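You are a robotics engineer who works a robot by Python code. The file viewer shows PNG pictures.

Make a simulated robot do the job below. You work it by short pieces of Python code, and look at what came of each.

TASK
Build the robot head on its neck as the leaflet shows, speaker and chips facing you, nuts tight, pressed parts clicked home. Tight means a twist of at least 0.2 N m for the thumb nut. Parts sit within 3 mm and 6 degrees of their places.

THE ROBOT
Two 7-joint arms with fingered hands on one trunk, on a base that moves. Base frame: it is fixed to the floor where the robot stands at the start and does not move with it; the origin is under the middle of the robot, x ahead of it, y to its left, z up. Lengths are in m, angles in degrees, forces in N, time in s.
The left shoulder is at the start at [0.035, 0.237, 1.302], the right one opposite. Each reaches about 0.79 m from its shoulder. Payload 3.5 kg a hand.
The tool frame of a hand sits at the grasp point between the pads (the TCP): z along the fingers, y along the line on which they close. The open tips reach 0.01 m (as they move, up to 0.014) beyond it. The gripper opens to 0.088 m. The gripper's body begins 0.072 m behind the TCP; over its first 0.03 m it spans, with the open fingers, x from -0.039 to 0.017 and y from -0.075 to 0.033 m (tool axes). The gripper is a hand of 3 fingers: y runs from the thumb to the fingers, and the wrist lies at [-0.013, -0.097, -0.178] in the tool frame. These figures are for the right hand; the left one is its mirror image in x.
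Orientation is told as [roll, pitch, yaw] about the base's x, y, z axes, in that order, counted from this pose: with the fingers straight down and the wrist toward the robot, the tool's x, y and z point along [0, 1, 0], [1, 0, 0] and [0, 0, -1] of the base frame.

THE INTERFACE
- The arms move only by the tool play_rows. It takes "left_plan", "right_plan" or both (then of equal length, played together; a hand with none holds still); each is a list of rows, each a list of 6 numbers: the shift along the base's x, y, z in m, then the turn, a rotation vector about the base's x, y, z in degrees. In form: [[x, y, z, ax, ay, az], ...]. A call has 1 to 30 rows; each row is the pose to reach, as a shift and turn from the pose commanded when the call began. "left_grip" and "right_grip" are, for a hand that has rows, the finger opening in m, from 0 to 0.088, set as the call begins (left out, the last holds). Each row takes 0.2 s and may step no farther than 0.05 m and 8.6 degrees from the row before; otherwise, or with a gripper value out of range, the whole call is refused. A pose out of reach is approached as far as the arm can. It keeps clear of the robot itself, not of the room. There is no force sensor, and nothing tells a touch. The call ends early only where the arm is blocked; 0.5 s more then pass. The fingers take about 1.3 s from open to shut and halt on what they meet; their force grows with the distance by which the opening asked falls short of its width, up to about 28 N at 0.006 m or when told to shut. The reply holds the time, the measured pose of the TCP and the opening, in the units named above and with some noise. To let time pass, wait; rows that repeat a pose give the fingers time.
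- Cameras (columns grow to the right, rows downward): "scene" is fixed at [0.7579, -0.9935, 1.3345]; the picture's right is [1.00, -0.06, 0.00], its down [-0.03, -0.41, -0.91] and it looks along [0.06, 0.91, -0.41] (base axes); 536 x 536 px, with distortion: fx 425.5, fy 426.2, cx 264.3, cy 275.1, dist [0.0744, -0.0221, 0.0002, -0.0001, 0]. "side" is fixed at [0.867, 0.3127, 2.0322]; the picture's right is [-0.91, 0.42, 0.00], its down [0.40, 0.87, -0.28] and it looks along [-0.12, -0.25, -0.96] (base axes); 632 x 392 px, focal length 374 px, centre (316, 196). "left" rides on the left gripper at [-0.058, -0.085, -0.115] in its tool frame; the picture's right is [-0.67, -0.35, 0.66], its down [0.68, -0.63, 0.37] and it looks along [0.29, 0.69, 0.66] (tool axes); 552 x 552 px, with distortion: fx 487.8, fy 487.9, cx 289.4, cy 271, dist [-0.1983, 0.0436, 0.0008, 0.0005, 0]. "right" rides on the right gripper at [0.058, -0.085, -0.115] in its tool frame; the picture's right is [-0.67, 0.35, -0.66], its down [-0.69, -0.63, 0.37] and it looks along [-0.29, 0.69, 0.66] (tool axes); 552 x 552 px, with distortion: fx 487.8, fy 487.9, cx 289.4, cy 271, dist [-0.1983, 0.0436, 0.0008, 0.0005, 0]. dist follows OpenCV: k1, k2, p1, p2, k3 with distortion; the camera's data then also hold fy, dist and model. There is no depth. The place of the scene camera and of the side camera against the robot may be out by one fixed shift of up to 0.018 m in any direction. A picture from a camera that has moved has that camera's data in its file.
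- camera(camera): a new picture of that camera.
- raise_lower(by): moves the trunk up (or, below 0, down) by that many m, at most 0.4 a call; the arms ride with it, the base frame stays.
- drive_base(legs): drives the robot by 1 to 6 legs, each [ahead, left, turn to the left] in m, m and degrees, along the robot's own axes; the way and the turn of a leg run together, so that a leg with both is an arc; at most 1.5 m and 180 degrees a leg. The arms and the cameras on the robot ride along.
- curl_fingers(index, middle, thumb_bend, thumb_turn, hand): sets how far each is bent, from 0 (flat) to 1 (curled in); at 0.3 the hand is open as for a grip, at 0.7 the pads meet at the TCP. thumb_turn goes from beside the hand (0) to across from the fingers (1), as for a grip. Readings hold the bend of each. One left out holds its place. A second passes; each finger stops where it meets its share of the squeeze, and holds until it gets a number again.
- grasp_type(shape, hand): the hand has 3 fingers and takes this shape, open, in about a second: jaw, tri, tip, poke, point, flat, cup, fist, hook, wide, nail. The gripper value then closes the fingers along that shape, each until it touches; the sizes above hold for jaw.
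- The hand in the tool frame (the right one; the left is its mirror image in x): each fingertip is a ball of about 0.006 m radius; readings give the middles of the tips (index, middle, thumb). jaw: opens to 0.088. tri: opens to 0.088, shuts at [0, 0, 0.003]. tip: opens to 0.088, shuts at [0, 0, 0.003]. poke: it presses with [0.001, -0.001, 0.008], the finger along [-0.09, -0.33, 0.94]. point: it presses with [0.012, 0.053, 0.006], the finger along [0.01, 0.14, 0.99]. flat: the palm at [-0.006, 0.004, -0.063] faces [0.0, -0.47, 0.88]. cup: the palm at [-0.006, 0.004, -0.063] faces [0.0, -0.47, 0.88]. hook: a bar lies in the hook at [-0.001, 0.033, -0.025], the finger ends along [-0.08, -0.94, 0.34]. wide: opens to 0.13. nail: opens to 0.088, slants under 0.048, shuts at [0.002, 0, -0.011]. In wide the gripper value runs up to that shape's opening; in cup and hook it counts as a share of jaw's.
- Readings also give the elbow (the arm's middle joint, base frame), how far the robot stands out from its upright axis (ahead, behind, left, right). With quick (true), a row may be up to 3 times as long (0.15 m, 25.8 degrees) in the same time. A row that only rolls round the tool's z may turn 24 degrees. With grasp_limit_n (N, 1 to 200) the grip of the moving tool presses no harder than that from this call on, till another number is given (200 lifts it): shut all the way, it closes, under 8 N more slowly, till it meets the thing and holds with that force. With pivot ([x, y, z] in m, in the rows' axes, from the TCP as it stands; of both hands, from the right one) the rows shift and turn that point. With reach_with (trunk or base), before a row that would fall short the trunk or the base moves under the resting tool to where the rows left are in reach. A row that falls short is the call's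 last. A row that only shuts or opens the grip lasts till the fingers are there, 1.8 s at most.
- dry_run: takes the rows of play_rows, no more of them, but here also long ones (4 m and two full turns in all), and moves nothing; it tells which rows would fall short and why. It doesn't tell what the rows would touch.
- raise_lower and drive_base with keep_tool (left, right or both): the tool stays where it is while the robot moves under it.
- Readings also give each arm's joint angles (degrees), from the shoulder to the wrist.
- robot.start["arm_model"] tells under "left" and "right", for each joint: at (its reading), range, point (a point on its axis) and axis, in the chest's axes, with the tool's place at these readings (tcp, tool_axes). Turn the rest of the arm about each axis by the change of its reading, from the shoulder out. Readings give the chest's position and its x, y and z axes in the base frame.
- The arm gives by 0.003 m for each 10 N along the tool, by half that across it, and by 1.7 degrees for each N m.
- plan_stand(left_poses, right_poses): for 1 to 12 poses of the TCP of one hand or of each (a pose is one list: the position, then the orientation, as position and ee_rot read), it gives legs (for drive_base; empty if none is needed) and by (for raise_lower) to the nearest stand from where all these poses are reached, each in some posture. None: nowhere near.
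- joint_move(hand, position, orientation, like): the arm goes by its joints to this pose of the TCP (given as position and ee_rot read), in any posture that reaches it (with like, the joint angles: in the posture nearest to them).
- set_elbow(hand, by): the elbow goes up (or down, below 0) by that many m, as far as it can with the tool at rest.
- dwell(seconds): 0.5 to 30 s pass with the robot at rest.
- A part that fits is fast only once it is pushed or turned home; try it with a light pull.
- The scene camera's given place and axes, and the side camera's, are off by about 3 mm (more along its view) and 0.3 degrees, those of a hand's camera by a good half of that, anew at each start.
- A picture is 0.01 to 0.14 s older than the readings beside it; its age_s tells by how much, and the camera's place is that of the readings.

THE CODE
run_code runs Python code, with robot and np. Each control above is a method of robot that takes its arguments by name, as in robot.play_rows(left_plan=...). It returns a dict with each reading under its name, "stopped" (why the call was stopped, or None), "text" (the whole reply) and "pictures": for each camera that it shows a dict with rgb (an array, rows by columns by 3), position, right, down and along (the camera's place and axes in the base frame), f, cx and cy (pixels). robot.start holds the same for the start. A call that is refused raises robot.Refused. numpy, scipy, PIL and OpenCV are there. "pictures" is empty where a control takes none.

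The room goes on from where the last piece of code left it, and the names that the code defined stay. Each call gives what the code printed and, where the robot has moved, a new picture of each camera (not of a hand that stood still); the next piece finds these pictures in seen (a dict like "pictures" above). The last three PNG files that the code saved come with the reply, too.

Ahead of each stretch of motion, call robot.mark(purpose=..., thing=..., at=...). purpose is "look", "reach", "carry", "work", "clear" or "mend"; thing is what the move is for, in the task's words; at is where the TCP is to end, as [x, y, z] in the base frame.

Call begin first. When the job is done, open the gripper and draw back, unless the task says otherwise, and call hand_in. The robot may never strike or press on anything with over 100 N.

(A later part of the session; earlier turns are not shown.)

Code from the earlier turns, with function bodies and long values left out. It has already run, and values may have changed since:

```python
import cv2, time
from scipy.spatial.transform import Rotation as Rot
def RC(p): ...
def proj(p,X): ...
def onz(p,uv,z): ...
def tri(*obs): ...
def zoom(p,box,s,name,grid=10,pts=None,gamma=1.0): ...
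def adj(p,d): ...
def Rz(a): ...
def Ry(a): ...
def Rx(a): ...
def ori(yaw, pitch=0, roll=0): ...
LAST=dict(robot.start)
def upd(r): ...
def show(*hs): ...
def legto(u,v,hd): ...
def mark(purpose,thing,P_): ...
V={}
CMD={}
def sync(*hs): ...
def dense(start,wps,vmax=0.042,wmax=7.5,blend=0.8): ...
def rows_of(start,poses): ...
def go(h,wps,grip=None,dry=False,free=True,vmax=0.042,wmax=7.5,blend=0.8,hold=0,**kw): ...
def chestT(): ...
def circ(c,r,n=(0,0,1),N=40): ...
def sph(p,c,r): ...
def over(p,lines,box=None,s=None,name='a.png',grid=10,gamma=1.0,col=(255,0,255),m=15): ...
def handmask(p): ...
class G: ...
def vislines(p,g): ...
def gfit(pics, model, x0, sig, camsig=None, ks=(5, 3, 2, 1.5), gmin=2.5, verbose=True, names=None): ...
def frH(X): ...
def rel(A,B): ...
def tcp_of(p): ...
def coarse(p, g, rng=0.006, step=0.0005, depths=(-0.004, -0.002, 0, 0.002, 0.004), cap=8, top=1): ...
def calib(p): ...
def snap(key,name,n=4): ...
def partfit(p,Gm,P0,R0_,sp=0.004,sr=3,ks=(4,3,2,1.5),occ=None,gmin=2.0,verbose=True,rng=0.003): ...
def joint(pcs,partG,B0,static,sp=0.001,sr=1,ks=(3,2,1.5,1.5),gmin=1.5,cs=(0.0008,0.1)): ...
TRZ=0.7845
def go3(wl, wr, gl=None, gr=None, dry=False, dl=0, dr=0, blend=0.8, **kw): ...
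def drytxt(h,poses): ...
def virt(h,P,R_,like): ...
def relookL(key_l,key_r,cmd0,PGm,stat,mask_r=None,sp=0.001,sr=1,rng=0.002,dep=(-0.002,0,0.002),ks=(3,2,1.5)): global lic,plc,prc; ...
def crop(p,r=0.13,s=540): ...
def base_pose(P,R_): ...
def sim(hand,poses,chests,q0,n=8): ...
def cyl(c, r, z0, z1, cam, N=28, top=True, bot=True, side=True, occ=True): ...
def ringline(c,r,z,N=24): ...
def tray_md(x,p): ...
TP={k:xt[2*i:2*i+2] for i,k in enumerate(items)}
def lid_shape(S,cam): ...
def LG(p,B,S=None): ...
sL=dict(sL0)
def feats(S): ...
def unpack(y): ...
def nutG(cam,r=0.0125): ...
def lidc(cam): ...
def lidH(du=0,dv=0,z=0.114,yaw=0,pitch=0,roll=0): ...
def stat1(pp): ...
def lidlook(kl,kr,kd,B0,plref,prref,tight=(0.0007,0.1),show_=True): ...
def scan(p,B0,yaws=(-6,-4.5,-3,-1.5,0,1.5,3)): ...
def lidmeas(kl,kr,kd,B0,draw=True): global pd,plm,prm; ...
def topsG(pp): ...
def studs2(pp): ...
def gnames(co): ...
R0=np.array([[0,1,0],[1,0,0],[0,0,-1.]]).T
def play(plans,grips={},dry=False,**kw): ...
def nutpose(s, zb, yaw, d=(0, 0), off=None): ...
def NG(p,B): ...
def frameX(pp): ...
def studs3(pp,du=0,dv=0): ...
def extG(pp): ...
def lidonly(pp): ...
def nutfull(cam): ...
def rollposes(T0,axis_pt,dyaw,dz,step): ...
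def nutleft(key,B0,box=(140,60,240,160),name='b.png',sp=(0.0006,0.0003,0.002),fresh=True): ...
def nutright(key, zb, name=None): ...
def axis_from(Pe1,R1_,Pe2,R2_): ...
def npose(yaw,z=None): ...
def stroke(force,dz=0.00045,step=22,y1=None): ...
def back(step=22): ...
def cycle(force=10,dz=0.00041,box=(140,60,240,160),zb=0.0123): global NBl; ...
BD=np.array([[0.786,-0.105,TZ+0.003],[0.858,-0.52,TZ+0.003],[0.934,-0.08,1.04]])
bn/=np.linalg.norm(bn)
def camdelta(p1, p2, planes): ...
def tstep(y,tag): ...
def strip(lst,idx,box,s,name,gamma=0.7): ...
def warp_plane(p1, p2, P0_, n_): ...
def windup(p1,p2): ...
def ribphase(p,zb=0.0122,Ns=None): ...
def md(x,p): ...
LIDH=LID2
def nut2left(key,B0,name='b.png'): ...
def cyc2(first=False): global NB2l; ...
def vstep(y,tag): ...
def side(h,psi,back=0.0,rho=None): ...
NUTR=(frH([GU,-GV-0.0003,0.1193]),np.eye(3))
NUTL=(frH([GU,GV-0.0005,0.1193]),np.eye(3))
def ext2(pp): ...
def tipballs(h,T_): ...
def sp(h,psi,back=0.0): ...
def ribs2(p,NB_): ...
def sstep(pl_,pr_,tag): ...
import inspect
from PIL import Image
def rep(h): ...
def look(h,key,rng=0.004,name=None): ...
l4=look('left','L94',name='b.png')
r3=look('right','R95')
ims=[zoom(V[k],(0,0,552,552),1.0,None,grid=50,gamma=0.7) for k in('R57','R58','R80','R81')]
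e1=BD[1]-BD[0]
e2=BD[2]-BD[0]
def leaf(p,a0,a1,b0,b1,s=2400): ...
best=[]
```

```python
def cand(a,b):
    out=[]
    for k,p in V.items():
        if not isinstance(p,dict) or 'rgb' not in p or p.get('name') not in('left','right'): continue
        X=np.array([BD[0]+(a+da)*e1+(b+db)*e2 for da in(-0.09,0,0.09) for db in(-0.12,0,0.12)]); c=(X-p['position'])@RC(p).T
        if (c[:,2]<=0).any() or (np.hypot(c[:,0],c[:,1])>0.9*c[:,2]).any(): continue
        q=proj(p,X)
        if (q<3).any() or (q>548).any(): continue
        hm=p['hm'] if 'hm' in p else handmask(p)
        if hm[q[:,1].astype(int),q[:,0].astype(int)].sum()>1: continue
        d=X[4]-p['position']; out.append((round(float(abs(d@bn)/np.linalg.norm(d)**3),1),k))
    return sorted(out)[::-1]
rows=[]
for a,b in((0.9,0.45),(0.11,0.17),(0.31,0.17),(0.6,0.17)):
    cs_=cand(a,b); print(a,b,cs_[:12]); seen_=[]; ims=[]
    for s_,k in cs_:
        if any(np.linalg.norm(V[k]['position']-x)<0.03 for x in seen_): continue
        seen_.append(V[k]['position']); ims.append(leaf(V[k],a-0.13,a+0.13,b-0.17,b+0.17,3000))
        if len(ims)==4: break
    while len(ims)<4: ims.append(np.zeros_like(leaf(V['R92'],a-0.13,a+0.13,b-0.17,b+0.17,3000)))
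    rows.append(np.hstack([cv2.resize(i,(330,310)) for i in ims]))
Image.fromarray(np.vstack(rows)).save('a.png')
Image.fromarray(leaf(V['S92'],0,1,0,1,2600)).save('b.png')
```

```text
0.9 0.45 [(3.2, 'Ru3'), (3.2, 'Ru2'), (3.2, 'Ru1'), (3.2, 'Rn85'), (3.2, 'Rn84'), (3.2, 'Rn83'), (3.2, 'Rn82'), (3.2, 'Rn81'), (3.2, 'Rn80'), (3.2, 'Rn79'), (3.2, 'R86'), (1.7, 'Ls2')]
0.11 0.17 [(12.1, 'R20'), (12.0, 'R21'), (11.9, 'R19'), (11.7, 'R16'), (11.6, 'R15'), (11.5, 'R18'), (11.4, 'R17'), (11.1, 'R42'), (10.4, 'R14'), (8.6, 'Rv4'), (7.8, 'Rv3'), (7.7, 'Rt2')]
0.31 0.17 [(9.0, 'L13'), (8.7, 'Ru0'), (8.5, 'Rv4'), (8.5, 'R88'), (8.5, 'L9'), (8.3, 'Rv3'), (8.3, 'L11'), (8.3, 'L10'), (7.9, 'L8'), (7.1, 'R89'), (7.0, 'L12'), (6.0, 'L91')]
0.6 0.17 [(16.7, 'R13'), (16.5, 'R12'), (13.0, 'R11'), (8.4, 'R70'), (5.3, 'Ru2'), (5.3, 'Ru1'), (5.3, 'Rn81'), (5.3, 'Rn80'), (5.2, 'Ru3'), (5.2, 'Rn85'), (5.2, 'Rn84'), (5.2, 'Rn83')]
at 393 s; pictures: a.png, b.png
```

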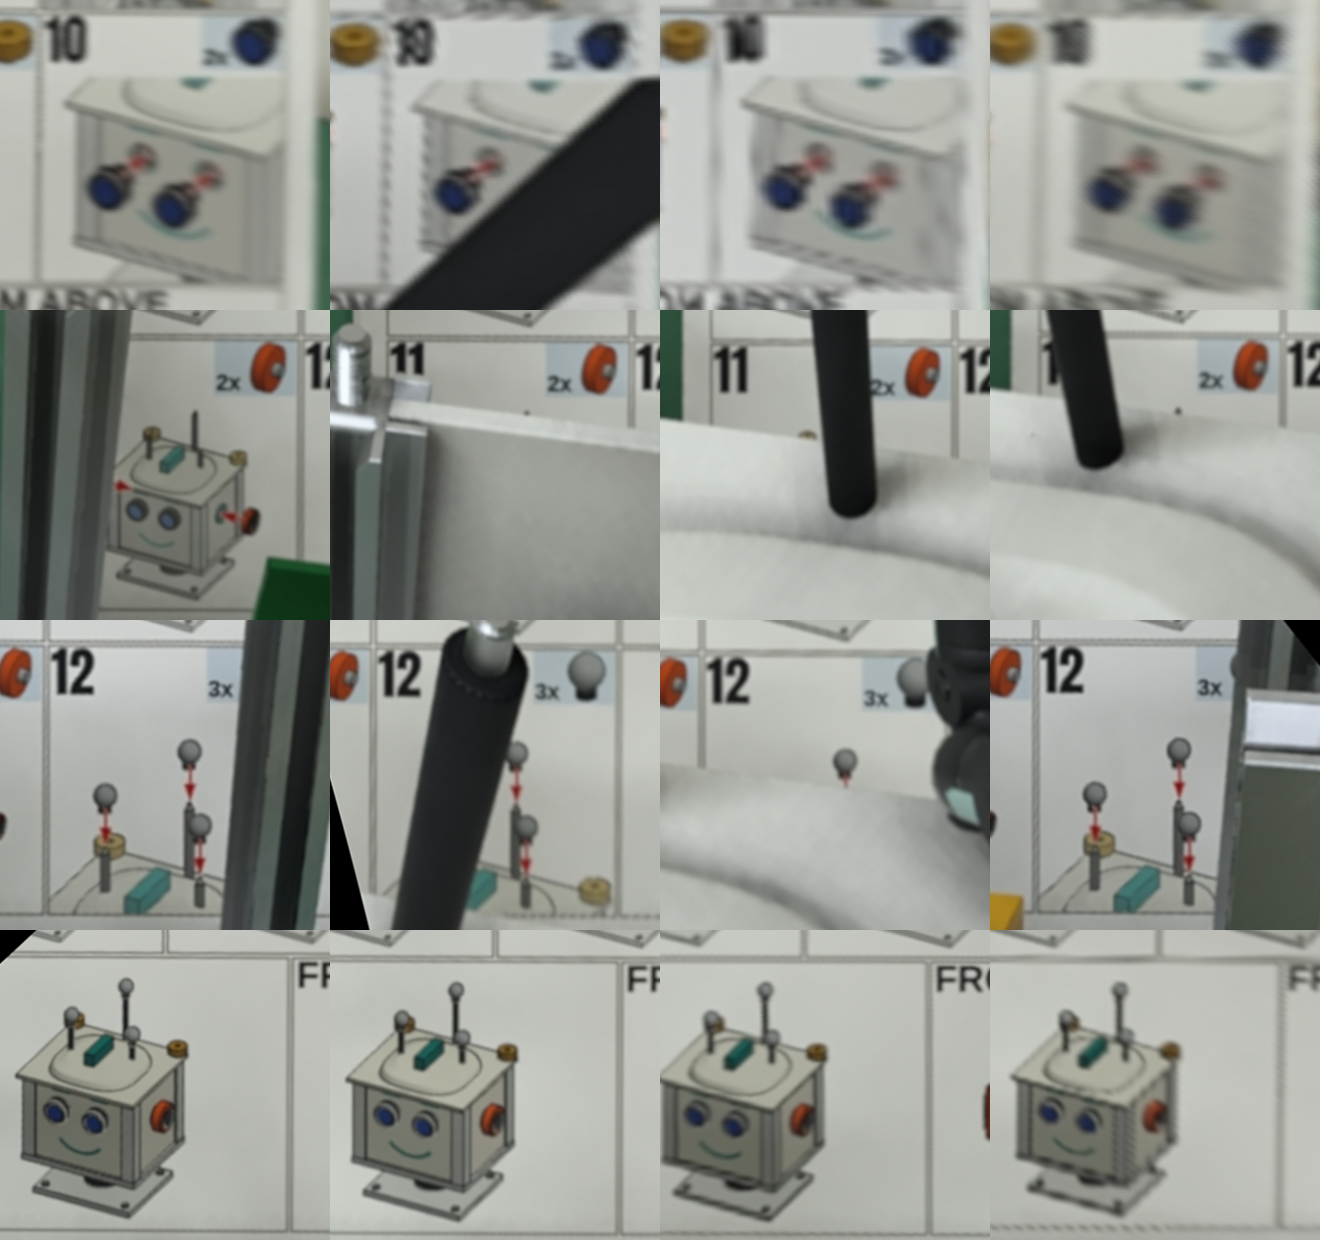

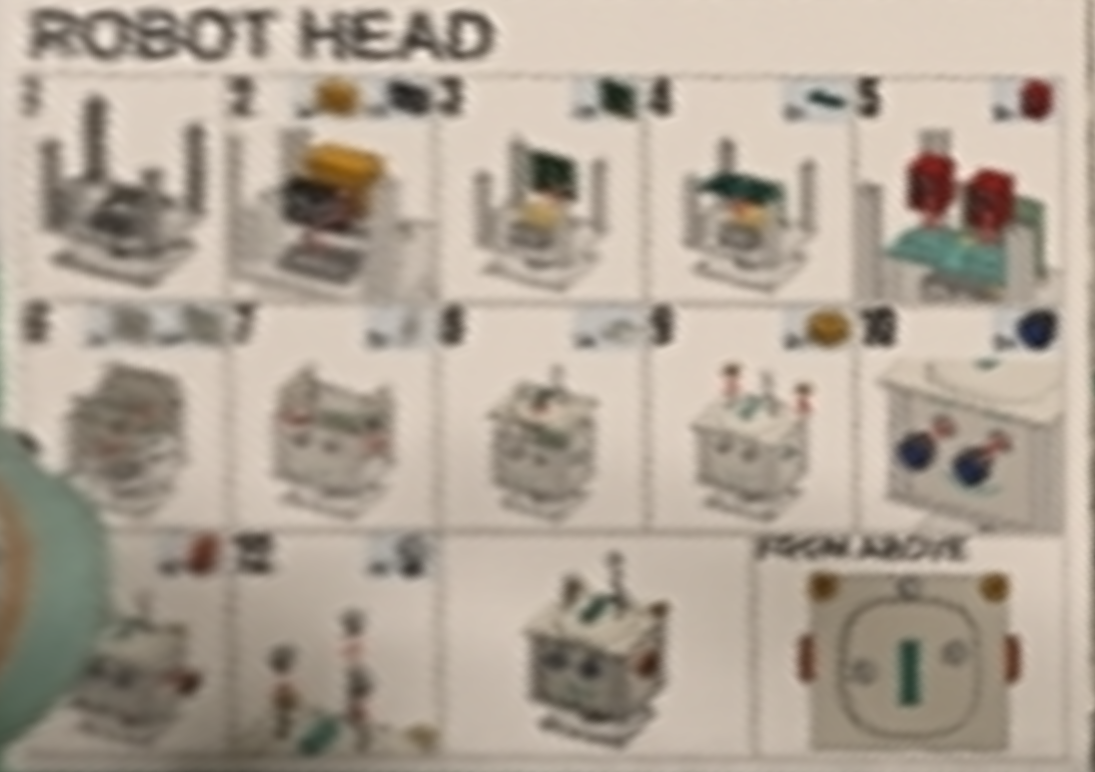

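```python
def eori(phi): return Ry(-90)@Rz(phi)@R0
EH={'L':frH(np.array([-0.064,0.028,0.0775])),'R':frH(np.array([-0.064,-0.028,0.0775]))}
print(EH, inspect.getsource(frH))
Cc,cc=chestT(); chs=np.r_[cc,6.7]
q0=LAST['right_joint angles']
for phi in (60,90,120,150):
    ps=[sp('right',-15,0.045),(np.r_[TP['eye1'],0.90],ori(40)),(np.r_[TP['eye1'],0.812],ori(40)),(np.r_[TP['eye1'],0.87],ori(40)),(np.array([0.56,-0.33,0.90]),Ry(-50)@Rz((40+phi)/2)@R0),(EH['L']+[-0.05,-0.05,0],eori(phi)),(EH['L']+[-0.04,0,0],eori(phi)),(EH['L']+[-0.004,0,0],eori(phi))]
    print(phi,drytxt('right',ps)[:600])
    sim('right',[CMD['right']]+ps,[chs]*(len(ps)+1),q0)
print(LAST['stands out'])
```

```text
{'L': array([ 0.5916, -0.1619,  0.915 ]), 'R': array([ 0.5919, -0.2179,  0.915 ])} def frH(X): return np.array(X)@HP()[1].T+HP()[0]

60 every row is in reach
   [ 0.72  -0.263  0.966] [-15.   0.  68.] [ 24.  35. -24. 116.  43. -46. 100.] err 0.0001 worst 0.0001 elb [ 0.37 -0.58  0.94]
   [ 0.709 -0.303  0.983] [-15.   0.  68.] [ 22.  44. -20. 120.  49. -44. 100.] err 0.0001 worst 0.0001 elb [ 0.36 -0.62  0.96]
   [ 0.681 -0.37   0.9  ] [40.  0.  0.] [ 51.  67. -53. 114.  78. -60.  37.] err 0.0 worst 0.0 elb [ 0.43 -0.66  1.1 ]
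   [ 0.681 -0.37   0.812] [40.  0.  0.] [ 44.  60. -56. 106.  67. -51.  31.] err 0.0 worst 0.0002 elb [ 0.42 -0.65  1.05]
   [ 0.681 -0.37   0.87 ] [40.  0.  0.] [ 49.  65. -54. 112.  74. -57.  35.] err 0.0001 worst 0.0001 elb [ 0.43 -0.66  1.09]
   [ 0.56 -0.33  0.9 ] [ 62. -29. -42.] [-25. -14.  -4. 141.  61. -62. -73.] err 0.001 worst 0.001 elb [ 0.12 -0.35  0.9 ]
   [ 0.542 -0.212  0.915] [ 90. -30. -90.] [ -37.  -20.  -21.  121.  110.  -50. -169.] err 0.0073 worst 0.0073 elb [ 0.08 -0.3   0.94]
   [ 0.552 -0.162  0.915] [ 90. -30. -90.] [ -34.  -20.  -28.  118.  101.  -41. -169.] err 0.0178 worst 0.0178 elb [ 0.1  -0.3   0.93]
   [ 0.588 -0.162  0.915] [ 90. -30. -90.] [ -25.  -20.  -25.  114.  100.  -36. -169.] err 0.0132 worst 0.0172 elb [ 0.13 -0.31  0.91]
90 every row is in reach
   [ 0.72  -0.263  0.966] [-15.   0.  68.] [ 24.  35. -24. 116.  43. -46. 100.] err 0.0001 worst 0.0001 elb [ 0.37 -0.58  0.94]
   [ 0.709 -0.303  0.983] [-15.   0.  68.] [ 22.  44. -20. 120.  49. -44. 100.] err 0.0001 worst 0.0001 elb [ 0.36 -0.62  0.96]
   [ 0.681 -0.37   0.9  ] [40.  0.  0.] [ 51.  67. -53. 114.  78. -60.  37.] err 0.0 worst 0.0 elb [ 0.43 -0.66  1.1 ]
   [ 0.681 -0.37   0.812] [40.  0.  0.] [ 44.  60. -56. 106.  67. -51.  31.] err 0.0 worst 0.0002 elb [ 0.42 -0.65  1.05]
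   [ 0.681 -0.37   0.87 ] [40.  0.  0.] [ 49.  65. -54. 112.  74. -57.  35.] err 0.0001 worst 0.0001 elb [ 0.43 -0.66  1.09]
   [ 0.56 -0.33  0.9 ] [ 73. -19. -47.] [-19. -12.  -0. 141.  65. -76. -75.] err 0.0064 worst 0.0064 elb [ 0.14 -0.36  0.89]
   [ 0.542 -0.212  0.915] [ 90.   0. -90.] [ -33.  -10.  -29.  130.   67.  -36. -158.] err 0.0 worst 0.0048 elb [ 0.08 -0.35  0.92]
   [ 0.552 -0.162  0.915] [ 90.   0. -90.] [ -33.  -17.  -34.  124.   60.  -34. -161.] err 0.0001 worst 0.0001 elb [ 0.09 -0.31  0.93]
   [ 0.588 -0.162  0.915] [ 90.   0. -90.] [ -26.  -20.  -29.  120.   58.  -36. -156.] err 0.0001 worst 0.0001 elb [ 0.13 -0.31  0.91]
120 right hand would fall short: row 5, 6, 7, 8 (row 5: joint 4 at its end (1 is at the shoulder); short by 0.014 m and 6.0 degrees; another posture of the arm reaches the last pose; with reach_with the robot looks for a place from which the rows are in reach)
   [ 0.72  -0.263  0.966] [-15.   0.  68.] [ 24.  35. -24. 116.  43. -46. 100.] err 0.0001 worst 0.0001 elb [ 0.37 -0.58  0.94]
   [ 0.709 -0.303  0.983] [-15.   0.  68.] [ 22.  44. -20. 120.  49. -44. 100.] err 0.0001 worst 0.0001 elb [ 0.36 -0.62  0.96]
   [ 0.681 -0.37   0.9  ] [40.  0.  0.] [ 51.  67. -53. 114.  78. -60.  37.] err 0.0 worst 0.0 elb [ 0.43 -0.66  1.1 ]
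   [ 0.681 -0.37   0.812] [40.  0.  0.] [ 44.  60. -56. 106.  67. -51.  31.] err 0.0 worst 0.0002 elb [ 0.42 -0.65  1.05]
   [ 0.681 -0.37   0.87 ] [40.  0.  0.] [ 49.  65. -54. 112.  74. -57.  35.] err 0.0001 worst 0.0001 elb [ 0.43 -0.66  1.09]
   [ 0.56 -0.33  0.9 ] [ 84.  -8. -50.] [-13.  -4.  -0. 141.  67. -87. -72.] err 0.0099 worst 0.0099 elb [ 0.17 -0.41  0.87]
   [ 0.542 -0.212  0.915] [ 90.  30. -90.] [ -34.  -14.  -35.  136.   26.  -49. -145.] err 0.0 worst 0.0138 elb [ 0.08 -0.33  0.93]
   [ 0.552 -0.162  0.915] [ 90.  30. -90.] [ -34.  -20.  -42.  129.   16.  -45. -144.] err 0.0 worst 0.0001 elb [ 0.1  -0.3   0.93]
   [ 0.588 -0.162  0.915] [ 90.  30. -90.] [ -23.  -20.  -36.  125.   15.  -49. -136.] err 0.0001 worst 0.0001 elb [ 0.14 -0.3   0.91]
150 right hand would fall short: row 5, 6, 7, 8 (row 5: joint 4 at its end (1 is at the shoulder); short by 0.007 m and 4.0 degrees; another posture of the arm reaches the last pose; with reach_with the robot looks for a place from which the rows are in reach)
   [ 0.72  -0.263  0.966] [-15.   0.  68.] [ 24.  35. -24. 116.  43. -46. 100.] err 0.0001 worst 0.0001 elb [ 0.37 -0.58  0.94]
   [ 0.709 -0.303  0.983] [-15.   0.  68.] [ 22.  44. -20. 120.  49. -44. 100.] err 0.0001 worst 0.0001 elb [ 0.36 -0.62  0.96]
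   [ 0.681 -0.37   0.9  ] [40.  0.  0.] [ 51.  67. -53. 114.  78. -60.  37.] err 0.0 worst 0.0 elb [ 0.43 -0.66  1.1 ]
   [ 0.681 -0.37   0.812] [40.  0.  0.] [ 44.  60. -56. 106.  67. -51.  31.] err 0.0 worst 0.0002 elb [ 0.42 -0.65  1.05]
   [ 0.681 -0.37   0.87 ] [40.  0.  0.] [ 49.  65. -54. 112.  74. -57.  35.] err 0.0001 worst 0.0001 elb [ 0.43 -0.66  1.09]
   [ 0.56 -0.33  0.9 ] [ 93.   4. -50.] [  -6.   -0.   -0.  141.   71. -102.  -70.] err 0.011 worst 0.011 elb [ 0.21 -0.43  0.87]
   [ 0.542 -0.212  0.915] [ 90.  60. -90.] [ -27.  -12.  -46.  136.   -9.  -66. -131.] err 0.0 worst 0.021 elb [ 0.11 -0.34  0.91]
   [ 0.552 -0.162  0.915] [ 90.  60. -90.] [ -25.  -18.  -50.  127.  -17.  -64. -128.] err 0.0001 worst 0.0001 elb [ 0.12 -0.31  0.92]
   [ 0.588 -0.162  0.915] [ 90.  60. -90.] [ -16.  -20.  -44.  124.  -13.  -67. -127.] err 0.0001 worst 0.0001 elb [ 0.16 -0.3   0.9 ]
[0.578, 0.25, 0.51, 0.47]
at 393 s; pictures: scene, side
```

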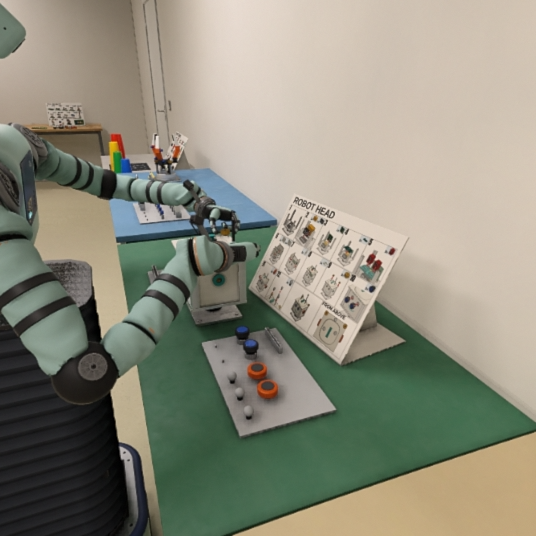

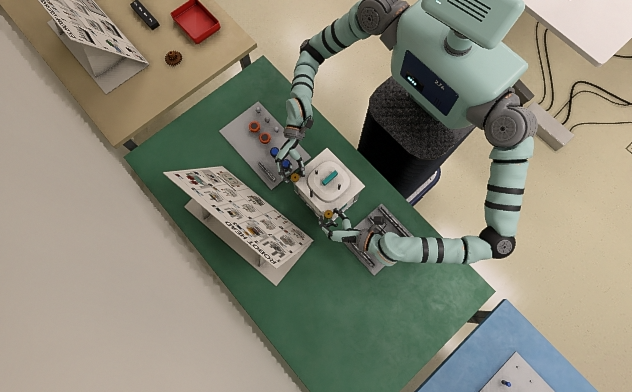

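```python
def rori(phi): return Rx(90)@Rz(phi)@R0     # pointing +v, phi=0: thumb toward the robot
def lori(phi): return Rx(-90)@Rz(phi)@R0
ER=frH(np.array([0,-0.0804,0.064])); EL=frH(np.array([0,0.0804,0.064])); print(ER,EL)
ANT={'tall':LIDH[0]+LIDH[1]@np.array([0.0661,0,0.074]),'a1':LIDH[0]+LIDH[1]@np.array([-0.008,0.040,0.059]),'a2':LIDH[0]+LIDH[1]@np.array([0.009,-0.040,0.044])}; print(ANT,sL)
for st in ((0.13,-0.30),(0.11,-0.30)):
    ch=np.r_[cc+np.array([st[0]-0.1955,st[1]+0.1846,0]),6.7]; sh=np.array([st[0]-0.1955,st[1]+0.1846,0])
    print('STAND',st)
    for phi in(90,115):
        ps=[(np.array([0.70,-0.33,0.98])+sh,ori(40)),(np.r_[TP['eye2'],0.812],ori(40)),(np.array([0.60,-0.38,0.90]),Ry(-45)@Rz((40+phi)/2)@R0),(EH['L']+[-0.045,0,0],eori(phi)),(EH['L']+[-0.004,0,0],eori(phi)),(EH['R']+[-0.045,0,0],eori(phi))]
        sim('right',ps,[ch]*len(ps),[51,67,-53,114,78,-60,37])
    ps=[(np.r_[TP['ear2'],0.80],ori(0)),(ER+[0,-0.04,0],rori(0)),(ER+[0,-0.005,0],rori(0)),(np.r_[TP['b3'],0.80],ori(30)),(ANT['tall']+[0,0,0.02],ori(40)),(ANT['a1']+[0,0,0.02],ori(40))]
    print(' right ear, bulbs'); sim('right',ps,[ch]*len(ps),[44,60,-56,106,67,-51,31])
    ps=[(np.array([0.56,-0.03,0.92]),ori(-15,0,-75)),(np.array([0.50,-0.2,0.98]),ori(-30)),(np.r_[TP['ear1'],0.80],ori(-30)),(np.array([0.50,-0.2,0.98]),ori(-30)),(EL+[0,0.04,0],lori(0)),(EL+[0,0.005,0],lori(0))]
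    print(' left'); sim('left',ps,[ch]*len(ps),LAST['left_joint angles'])
rp=[base_pose(*p) for p in [(np.r_[TP['eye2'],0.812],ori(40)),(EH['L']+[-0.045,0,0],eori(100)),(EH['R']+[-0.045,0,0],eori(100)),(np.r_[TP['ear2'],0.80],ori(0)),(ER+[0,-0.005,0],rori(0)),(np.r_[TP['b3'],0.80],ori(30)),(ANT['tall']+[0,0,0.02],ori(40))]]
lp=[base_pose(*p) for p in [(np.r_[TP['ear1'],0.80],ori(-30)),(EL+[0,0.005,0],lori(0))]]
print(robot.plan_stand(left_poses=lp,right_poses=rp)['text'][:500])
```

```text
[ 0.6561 -0.27    0.9015] [ 0.6553 -0.1092  0.9015]
{'tall': array([ 0.718 , -0.1899,  1.0267]), 'a1': array([ 0.6433, -0.1511,  1.0117]), 'a2': array([ 0.6615, -0.2308,  0.9967])} {'lx': np.float64(0.07627618935430575), 'ly': np.float64(0.08541451335312567), 'lt': 0.004, 'hx': np.float64(0.06615295905396724), 'hy': 0.0752, 'hr': np.float64(0.0034624913561179175), 'bx': np.float64(0.02675687366881472), 'by': np.float64(0.005866977476143953), 'bz0': np.float64(0.019706363114624766), 'bz1': np.float64(0.03514622961561433), 'bc': np.float64(-0.008487303861283987), 'ar': np.float64(0.0036014212157894883), 'atx': np.float64(0.06609886009091742), 'ath': np.float64(0.06866323004332839), 'a1x': np.float64(-0.008143463892781163), 'a1y': np.float64(0.03997611742415704), 'a1h': np.float64(0.05390493571616357), 'a2x': np.float64(0.008934964303748842), 'a2y': np.float64(-0.04016229618205669), 'a2h': np.float64(0.0387948753949652), 'pr': 0.002, 'ph': 0.005, 'bcy': np.float64(0.00018393852311170508), 'dz': np.float64(0.019025210659708535)}
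STAND (0.13, -0.3)
   [ 0.634 -0.445  0.98 ] [40.  0.  0.] [ 64.  64. -52. 113.  89. -72.  44.] err 0.0002 worst 0.0002 elb [ 0.41 -0.75  1.14]
   [ 0.681 -0.43   0.812] [40.  0.  0.] [ 53.  46. -58.  89.  70. -54.  28.] err 0.0 worst 0.0 elb [ 0.41 -0.7   1.04]
   [ 0.6  -0.38  0.9 ] [ 72. -17. -42.] [ 37.  51. -55. 126.  15. -52.  28.] err 0.0 worst 0.0 elb [ 0.35 -0.74  1.  ]
   [ 0.547 -0.162  0.915] [ 90.   0. -90.] [ 44.  12. -79. 103. -32. -68.  14.] err 0.0 worst 0.0 elb [ 0.38 -0.55  0.93]
   [ 0.588 -0.162  0.915] [ 90.   0. -90.] [ 48.  13. -77.  98. -31. -63.  16.] err 0.0001 worst 0.0001 elb [ 0.39 -0.55  0.94]
   [ 0.547 -0.218  0.915] [ 90.   0. -90.] [ 41.  22. -79. 112. -33. -67.  14.] err 0.0001 worst 0.0001 elb [ 0.37 -0.6   0.93]
   [ 0.634 -0.445  0.98 ] [40.  0.  0.] [ 64.  64. -52. 113.  89. -72.  44.] err 0.0002 worst 0.0002 elb [ 0.41 -0.75  1.14]
   [ 0.681 -0.43   0.812] [40.  0.  0.] [ 53.  46. -58.  89.  70. -54.  28.] err 0.0 worst 0.0 elb [ 0.41 -0.7   1.04]
   [ 0.6  -0.38  0.9 ] [ 81.  -9. -44.] [ 44.  55. -59. 126.  27. -49.  14.] err 0.0 worst 0.0 elb [ 0.37 -0.75  1.03]
   [ 0.547 -0.162  0.915] [ 90.  25. -90.] [ 56.  11. -83. 106.  -1. -85.  -4.] err 0.0 worst 0.0 elb [ 0.42 -0.53  0.97]
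   [ 0.588 -0.162  0.915] [ 90.  25. -90.] [ 60.  13. -82. 101.  -0. -78.  -4.] err 0.0001 worst 0.0001 elb [ 0.44 -0.53  0.99]
   [ 0.547 -0.218  0.915] [ 90.  25. -90.] [ 54.  21. -84. 116.  -2. -85.  -4.] err 0.0001 worst 0.0001 elb [ 0.42 -0.58  0.98]
 right ear, bulbs
   [ 0.672 -0.561  0.8  ] [0. 0. 0.] [ 40.  55. -48.  98.  50. -68.  73.] err 0.0 worst 0.0 elb [ 0.35 -0.75  1.03]
   [ 0.656 -0.31   0.902] [ 0.  0. 90.] [ 25.  22. -28.  86. 119. -24.  11.] err 0.0 worst 0.0001 elb [ 0.31 -0.63  0.91]
   [ 0.656 -0.275  0.902] [ 0.  0. 90.] [ 27.  19. -31.  85. 115. -20.  12.] err 0.0 worst 0.0 elb [ 0.32 -0.61  0.9 ]
   [ 0.619 -0.605  0.8  ] [30.  0.  0.] [ 34.  70. -49. 101.  73. -41.  21.] err 0.0 worst 0.0001 elb [ 0.31 -0.8   1.08]
   [ 0.718 -0.19   1.047] [40.  0.  0.] [ 91.  16. -55.  64.  86. -82.  48.] err 0.0002 worst 0.0002 elb [ 0.5  -0.5   1.16]
   [ 0.643 -0.151  1.032] [40.  0.  0.] [ 90.  15. -59.  79.  82. -87.  66.] err 0.0001 worst 0.0001 elb [ 0.5  -0.49  1.15]
 left
   [ 0.56 -0.03  0.92] [-15.   0. -75.] [ 12.  61. -17.  90. 160. -64.   4.] err 0.0001 worst 0.0001 elb [0.23 0.2  1.02]
   [ 0.5  -0.2   0.98] [-30.   0.   0.] [  33.   18.  -19.  141.   98. -158.   91.] err 0.0002 worst 0.0002 elb [0.35 0.   0.92]
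   [ 0.672 -0.501  0.8  ] [-30.   0.   0.] [ 72. -19. -41.  26.  32. -55.  44.] err 0.0001 worst 0.0001 elb [ 0.41 -0.23  1.05]
   [ 0.5  -0.2   0.98] [-30.   0.   0.] [  33.   16.  -18.  141.   99. -161.   92.] err 0.0001 worst 0.0002 elb [ 0.34 -0.    0.92]
   [ 0.655 -0.069  0.902] [  0.   0. -90.] [  36.   -4.   56.   76.  106. -117.   40.] err 0.0 worst 0.0001 elb [ 0.34 -0.08  0.91]
   [ 0.655 -0.104  0.902] [  0.   0. -90.] [  35.   -9.   55.   80.  102. -115.   39.] err 0.0 worst 0.0 elb [ 0.33 -0.1   0.91]
STAND (0.11, -0.3)
   [ 0.614 -0.445  0.98 ] [40.  0.  0.] [ 64.  64. -52. 113.  89. -72.  44.] err 0.0002 worst 0.0002 elb [ 0.39 -0.75  1.14]
   [ 0.681 -0.43   0.812] [40.  0.  0.] [ 55.  44. -57.  83.  73. -53.  23.] err 0.0 worst 0.0 elb [ 0.4  -0.69  1.04]
   [ 0.6  -0.38  0.9 ] [ 72. -17. -42.] [ 38.  50. -54. 122.  17. -49.  25.] err 0.0 worst 0.0 elb [ 0.33 -0.73  1.  ]
   [ 0.547 -0.162  0.915] [ 90.   0. -90.] [ 44.  12. -76. 100. -32. -64.  12.] err 0.0 worst 0.0 elb [ 0.36 -0.55  0.93]
   [ 0.588 -0.162  0.915] [ 90.   0. -90.] [ 48.  12. -74.  95. -32. -58.  15.] err 0.0001 worst 0.0001 elb [ 0.38 -0.54  0.95]
   [ 0.547 -0.218  0.915] [ 90.   0. -90.] [ 41.  22. -76. 110. -33. -62.  13.] err 0.0001 worst 0.0001 elb [ 0.35 -0.6   0.94]
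   [ 0.614 -0.445  0.98 ] [40.  0.  0.] [ 64.  64. -52. 113.  89. -72.  44.] err 0.0002 worst 0.0002 elb [ 0.39 -0.75  1.14]
   [ 0.681 -0.43   0.812] [40.  0.  0.] [ 55.  44. -57.  83.  73. -53.  23.] err 0.0 worst 0.0 elb [ 0.4  -0.69  1.04]
   [ 0.6  -0.38  0.9 ] [ 81.  -9. -44.] [ 45.  54. -58. 122.  29. -46.  11.] err 0.0 worst 0.0 elb [ 0.35 -0.74  1.03]
   [ 0.547 -0.162  0.915] [ 90.  25. -90.] [ 56.  12. -81. 104.  -1. -81.  -6.] err 0.0 worst 0.0 elb [ 0.4  -0.53  0.97]
   [ 0.588 -0.162  0.915] [ 90.  25. -90.] [ 60.  13. -80.  98.  -1. -74.  -6.] err 0.0001 worst 0.0001 elb [ 0.42 -0.53  0.99]
   [ 0.547 -0.218  0.915] [ 90.  25. -90.] [ 54.  22. -82. 114.  -2. -80.  -5.] err 0.0001 worst 0.0001 elb [ 0.4  -0.59  0.98]
 right ear, bulbs
   [ 0.672 -0.561  0.8  ] [0. 0. 0.] [ 42.  53. -48.  92.  52. -67.  70.] err 0.0 worst 0.0 elb [ 0.35 -0.74  1.03]
   [ 0.656 -0.31   0.902] [ 0.  0. 90.] [ 28.  20. -26.  81. 121. -28.  10.] err 0.0001 worst 0.0002 elb [ 0.3  -0.62  0.91]
   [ 0.656 -0.275  0.902] [ 0.  0. 90.] [ 30.  17. -29.  80. 118. -24.  10.] err 0.0 worst 0.0 elb [ 0.31 -0.6   0.91]
   [ 0.619 -0.605  0.8  ] [30.  0.  0.] [ 35.  67. -47.  96.  77. -44.  17.] err 0.0 worst 0.0001 elb [ 0.3  -0.79  1.06]
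   [ 0.718 -0.19   1.047] [40.  0.  0.] [ 92.  14. -53.  56.  85. -80.  41.] err 0.0 worst 0.0001 elb [ 0.48 -0.48  1.17]
   [ 0.643 -0.151  1.032] [40.  0.  0.] [ 90.  14. -58.  73.  82. -86.  61.] err 0.0001 worst 0.0002 elb [ 0.48 -0.49  1.15]
 left
   [ 0.56 -0.03  0.92] [-15.   0. -75.] [ 17.  59. -19.  86. 160. -65.   5.] err 0.0001 worst 0.0001 elb [0.23 0.19 1.01]
   [ 0.5  -0.2   0.98] [-30.   0.   0.] [ 68.  62. -59. 139.  78. -90.  89.] err 0.0 worst 0.0002 elb [0.39 0.14 1.14]
   [ 0.672 -0.501  0.8  ] [-30.   0.   0.] [ 83. -18. -85.  17.  74. -42.  46.] err 0.0455 worst 0.0455 elb [ 0.4  -0.24  1.08]
   [ 0.5  -0.2   0.98] [-30.   0.   0.] [ 93.  67. -88. 139.  71. -70.  95.] err 0.0001 worst 0.0001 elb [0.4  0.13 1.24]
   [ 0.655 -0.069  0.902] [  0.   0. -90.] [  72.   59. -119.   71.   49.   74.   90.] err 0.0 worst 0.0002 elb [0.39 0.14 1.12]
   [ 0.655 -0.104  0.902] [  0.   0. -90.] [  73.   57. -118.   75.   54.   70.   86.] err 0.0 worst 0.0 elb [0.4  0.13 1.12]
legs: [[0.075, -0.15, 0.0]]
by: 0.0
at 393 s; pictures: scene, side
```

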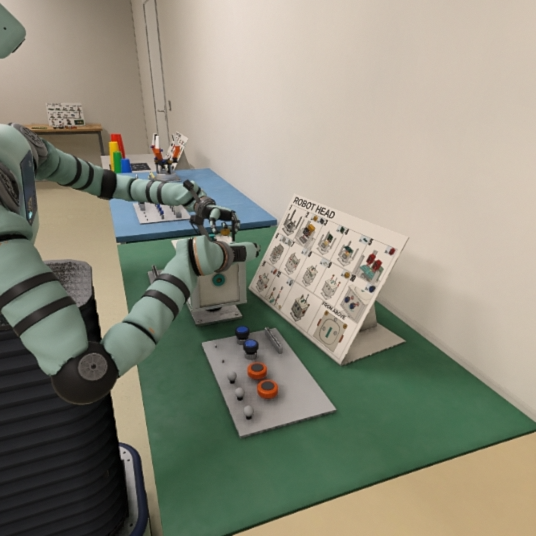

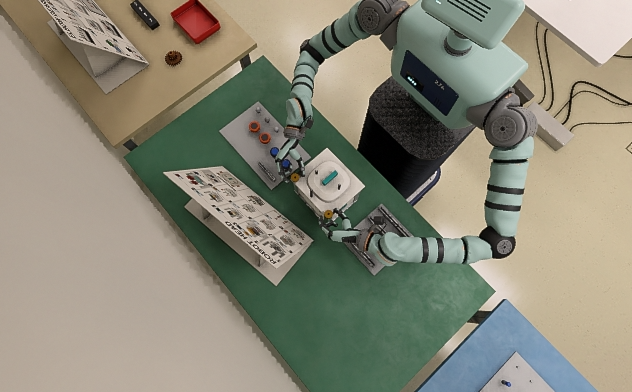

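```python
st=(0.135,-0.35); sh=np.array([st[0]-0.1955,st[1]+0.1846,0]); ch=np.r_[cc+sh,6.7]
VLE=(np.array([0.56,-0.03,0.925]),ori(-15,0,-78))
ps=[VLE,(np.array([0.52,-0.2,1.0]),ori(-40)),(np.r_[TP['ear1'],0.80],ori(-40)),(np.array([0.52,-0.2,1.0]),ori(-40)),(EL+[0,0.04,0],lori(0)),(EL+[0,0.005,0],lori(0))]
sim('left',ps,[ch]*len(ps),LAST['left_joint angles'])
ps=[(np.array([0.655,-0.495,0.97]),ori(40)),(np.r_[TP['eye2'],0.812],ori(40)),(np.array([0.60,-0.38,0.90]),Ry(-45)@Rz(70)@R0),(EH['L']+[-0.045,0,0],eori(100)),(EH['R']+[-0.045,0,0],eori(100)),(np.r_[TP['eye1'],0.812],ori(40)),(ANT['tall']+[0,0,0.02],ori(45)),(ANT['a1']+[0,0,0.02],ori(45))]
sim('right',ps,[ch]*len(ps),[64,64,-52,113,89,-72,44])
wl=[(*sp('left',-15,0.04),0.025),(VLE[0]-sh,VLE[1])]
wr=[(*sp('right',-15,0.04),0.025),(np.array([0.715,-0.335,0.975]),ori(40))]
r=go3(wl,wr,dry=True); print(r['text'][:400])
pv=virt('left',*VLE,V['L94']); print(proj(pv,np.array([EH['L'],EH['R'],EH['L']-[0.05,0,0],EH['R']-[0.05,0,0]])).round(),pv['position'])
print(onz(V['D92'],np.array([[535,110],[572,135],[555,150],[600,55]]),0.02))
```

```text
[ 0.56  -0.03   0.925] [-15.   0. -78.] [ 10.  55.  -5.  82. 161. -81.  13.] err 0.0001 worst 0.0001 elb [0.23 0.13 1.  ]
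   [ 0.52 -0.2   1.  ] [-40.   0.   0.] [ 52.  70. -38. 139.  90. -85.  62.] err 0.0002 worst 0.0002 elb [0.36 0.14 1.12]
   [ 0.672 -0.501  0.8  ] [-40.   0.   0.] [ 68.  -0. -61.  53.  53. -58.  43.] err 0.0 worst 0.0001 elb [ 0.45 -0.19  1.02]
   [ 0.52 -0.2   1.  ] [-40.   0.   0.] [ 51.  68. -36. 139.  91. -87.  62.] err 0.0001 worst 0.0001 elb [0.36 0.14 1.11]
   [ 0.655 -0.069  0.902] [  0.   0. -90.] [ 20.  41.  -8.  70. 156. -66.   8.] err 0.0 worst 0.0001 elb [0.28 0.08 0.95]
   [ 0.655 -0.104  0.902] [  0.   0. -90.] [ 19.  39. -10.  75. 152. -59.   8.] err 0.0 worst 0.0 elb [0.28 0.07 0.94]
   [ 0.655 -0.495  0.97 ] [40.  0.  0.] [ 64.  61. -52. 109.  88. -71.  41.] err 0.0 worst 0.0 elb [ 0.42 -0.8   1.13]
   [ 0.681 -0.43   0.812] [40.  0.  0.] [ 55.  40. -59.  88.  65. -58.  35.] err 0.0 worst 0.0 elb [ 0.43 -0.72  1.03]
   [ 0.6  -0.38  0.9 ] [ 76. -14. -43.] [ 46.  45. -63. 124.  17. -59.  30.] err 0.0 worst 0.0 elb [ 0.39 -0.75  1.01]
   [ 0.547 -0.162  0.915] [ 90.  10. -90.] [ 57.   3. -86.  95. -13. -80.  14.] err 0.0 worst 0.0 elb [ 0.42 -0.54  0.97]
   [ 0.547 -0.218  0.915] [ 90.  10. -90.] [ 55.  14. -87. 107. -14. -82.  15.] err 0.0001 worst 0.0001 elb [ 0.43 -0.59  0.97]
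   [ 0.681 -0.37   0.812] [40.  0.  0.] [ 47.  20. -40.  83.  56. -74.  30.] err 0.0001 worst 0.0001 elb [ 0.41 -0.64  0.96]
   [ 0.718 -0.19   1.047] [45.  0.  0.] [ 88.  -0. -33.  51.  71. -90.  36.] err 0.0001 worst 0.0001 elb [ 0.48 -0.48  1.14]
   [ 0.643 -0.151  1.032] [45.  0.  0.] [ 83.  -3. -38.  67.  68. -98.  53.] err 0.0001 worst 0.0001 elb [ 0.47 -0.47  1.1 ]
every row is in reach
left fingertips at the last pose, as now bent (base frame): [[0.579, 0.303, 0.927], [0.551, 0.345, 0.929], [0.531, 0.302, 0.927]]
right fingertips at the last pose, as now bent (base frame): [[0.793, -0.1, 0.974], [0.784, -0.127, 1.017], [0.767, -0.14, 0.974]]
every row is in reach
left fingertips at the last pose, as now bent (base frame): [[0.579, 0.303, 0.927], [0.551, 0.345, 0.929], [0.531, 0.302, 0.927]]
right fingertips at the last pose, as now bent (base frame): [[0.793, -0.1, 0.974], [0.784, -0.127, 1.017], [0.767, -0.14, 0.974]]
[[413. 306.]
 [452. 305.]
 [474. 372.]
 [506. 360.]] [0.5002 0.0889 1.0069]
[[-0.8133  0.0802  0.02  ]
 [-0.8497  0.3293  0.02  ]
 [-0.6989  0.324   0.02  ]
 [-1.4223  0.1001  0.02  ]]
at 393 s; pictures: scene, side
```

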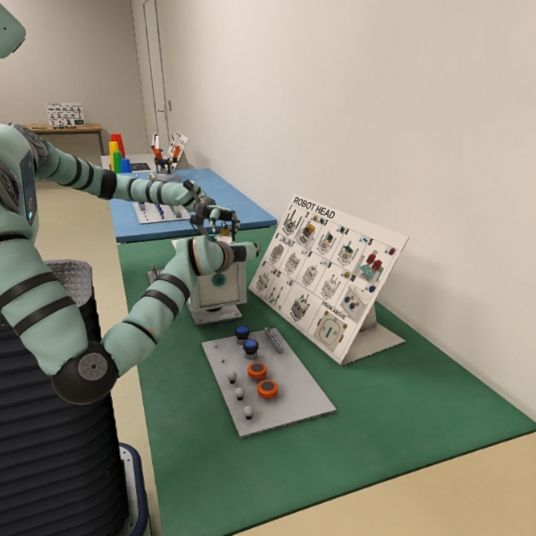

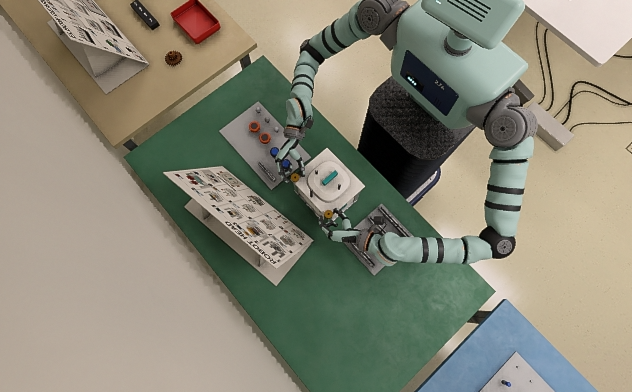

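```python
for h,w,NB_ in(('left',wl,NUTL),('right',wr,NUTR)):
    ss,Zs=dense(CMD[h],w,0.042,7.5,0.6); tp=np.array(LAST[h+'_fingertips']); off=tcp_of(l4 if h=='left' else r3)[0]-CMD[h][0]; m=9
    for z in Zs:
        X=z[:3]+off+tp@Rot.from_quat(z[3:]).as_matrix().T; d=X-NB_[0]
        m=min(m,np.hypot(np.maximum(np.hypot(d[:,0],d[:,1])-0.0125,0),np.maximum(d[:,2]-0.014,0)).min()-0.006)
    print(h,'clear',round(m*1000,1)); assert m>0.002
mark('clear','thumb nuts',wr[-1][0])
go3(wl,wr,blend=0.6)
mark('reach','eye',np.array([0.655,-0.50,0.975]))
leg=legto(st[0],st[1],0.6); print(leg)
r=upd(robot.drive_base(legs=[leg])); print({k:v for k,v in r.items() if k not in robot.start and k!='pictures'}); show(); sync()
```

```text
left clear 5.6
right clear 4.3
15 rows
left [0.6176 0.1345 0.9285] ypr [-14.7  -0.1 -78.3] open 0.0373 q [8.9, 48.3, 4.6, 84.0, 153.1, -87.0, 22.0] elb [0.285 0.282 0.968]
right [ 0.7135 -0.3363  0.977 ] ypr [39.8  0.2  0.2] open 0.0357 q [62.4, 62.5, -48.7, 110.2, 90.6, -73.4, 41.0] elb [ 0.466 -0.637  1.127]
t 396.6 base [ 0.1955 -0.1846] 0.6 chest [ 0.2035 -0.1841  1.1699]
[-0.06224137131073634, -0.16472537481239558, 0.0]
{}
left [ 0.5592 -0.0354  0.9285] ypr [-14.8  -0.1 -78.2] open 0.0373 q [8.9, 48.3, 4.6, 83.9, 153.1, -87.0, 22.0] elb [0.226 0.111 0.968]
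right [ 0.6527 -0.5062  0.9775] ypr [39.6  0.   0.4] open 0.0357 q [62.4, 62.6, -48.7, 110.2, 90.5, -73.4, 41.0] elb [ 0.408 -0.803  1.125]
t 398.7 base [ 0.1345 -0.352 ] 0.9 chest [ 0.1448 -0.3539  1.1684]
at 399 s; pictures: scene, right, left, side
```

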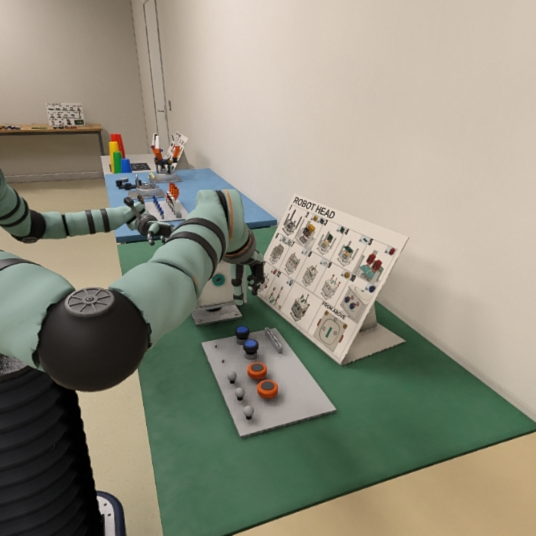

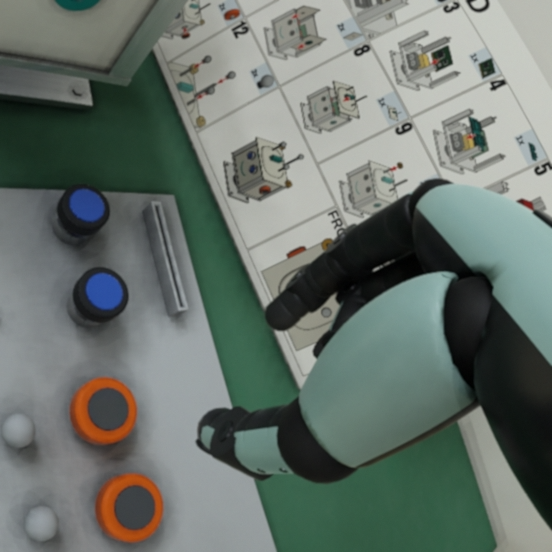

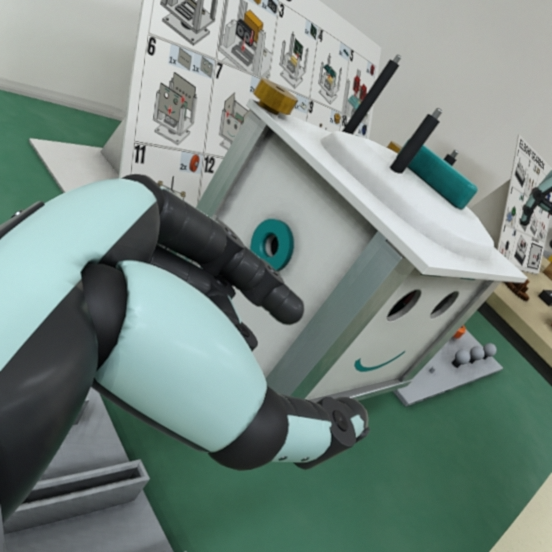

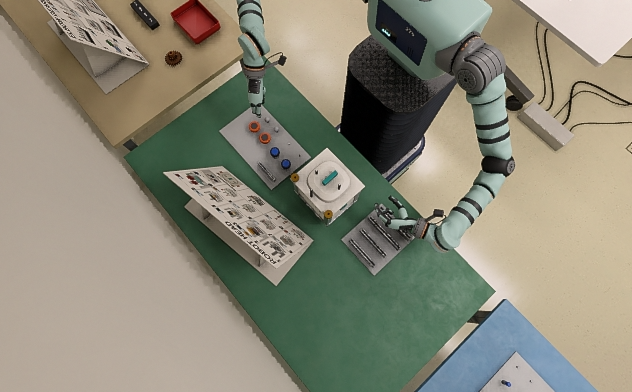

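```python
def eyeH(cam): # eye frame: origin on the head's back face, z toward the blue disc
    return cyl((0,0),0.01643,0.0005,0.0112,cam)+ringline((0,0),0.01205,0.0125)
def earH(cam): # origin on the disc's back face
    return cyl((0,0),0.01967,0.0015,0.0122,cam)+ringline((0,0),0.01314,0.0143)
def PGm(f,p,B): return f((p['position']-B[0])@B[1]).tf(*B)
EZ=TRZ+0.0209; AZ=TRZ+0.0069
p=snap('R96','right',6)
for n in('eye1','eye2'):
    B=partfit(p,eyeH,np.r_[TP[n],EZ],np.eye(3),sp=(0.004,0.004,0.0003),sr=0.01,rng=0.012,verbose=False); X=onz(p,proj(p,B[0][None]),EZ)[0]; print(n,B[0].round(4),X.round(4),TP[n])
    if n=='eye2': E2=X
for n in('ear1','ear2'):
    B=partfit(p,earH,np.r_[TP[n],AZ],np.eye(3),sp=(0.004,0.004,0.0003),sr=0.01,rng=0.012,verbose=False); X=onz(p,proj(p,B[0][None]),AZ)[0]; print(n,B[0].round(4),X.round(4),TP[n])
mark('reach','eye',np.r_[E2[:2],0.816])
upd(robot.grasp_type(shape='tri',hand='right'))
tgt=(np.r_[E2[:2],0.845],ori(40))
r=go('right',[(tgt[0]+[0,0,0.03],tgt[1]),tgt],grip=0.044,free=False,dry=True); assert 'every row' in r['text']
go('right',[(tgt[0]+[0,0,0.03],tgt[1]),tgt],grip=0.044,free=False)
p=snap('R97','right',6)
B=partfit(p,eyeH,np.r_[E2[:2],EZ],np.eye(3),sp=0.004,sr=0.01,rng=0.006); print(B[0],(rel(tcp_of(p),B)[0]*1000).round(1),LAST['right_fingertips'])
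over(p,vislines(p,PGm(eyeH,p,B)),name='a.png',gamma=0.6,m=40)
```

```text
eye1 [ 0.68   -0.3674  0.806 ] [ 0.6803 -0.3671  0.8054] [ 0.6811 -0.37  ]
eye2 [ 0.6803 -0.4272  0.806 ] [ 0.6805 -0.427   0.8054] [ 0.6815 -0.4303]
ear1 [ 0.671  -0.4972  0.7911] [ 0.6709 -0.4972  0.7914] [ 0.6719 -0.5005]
ear2 [ 0.6715 -0.5572  0.7905] [ 0.6711 -0.5571  0.7914] [ 0.6723 -0.5606]
every row is in reach
right fingertips at the last pose, as now bent (base frame): [[0.795, -0.172, 0.843], [0.807, -0.181, 0.842], [0.747, -0.258, 0.844]]
right 6 rows; at [ 0.6823 -0.4264  0.8442] ypr [39.8  0.4 -0.1] err mm [ 1.7  0.6 -0.8] open 0.0445 t 401.4
fit [-0.0007 -0.0001  0.0013  0.0002 -0.     -0.    ] sd [0.0002 0.0001 0.0004 0.01   0.01   0.01  ]
[(50, 0.23)]
[ 0.6805 -0.4279  0.8071] [-0.5 -0.1 37. ] [[0.0078, 0.0278, 0.0045], [-0.0061, 0.0283, 0.0033], [-0.0003, -0.0275, 0.0037]]
at 401 s; pictures: scene, right, side, a.png
```

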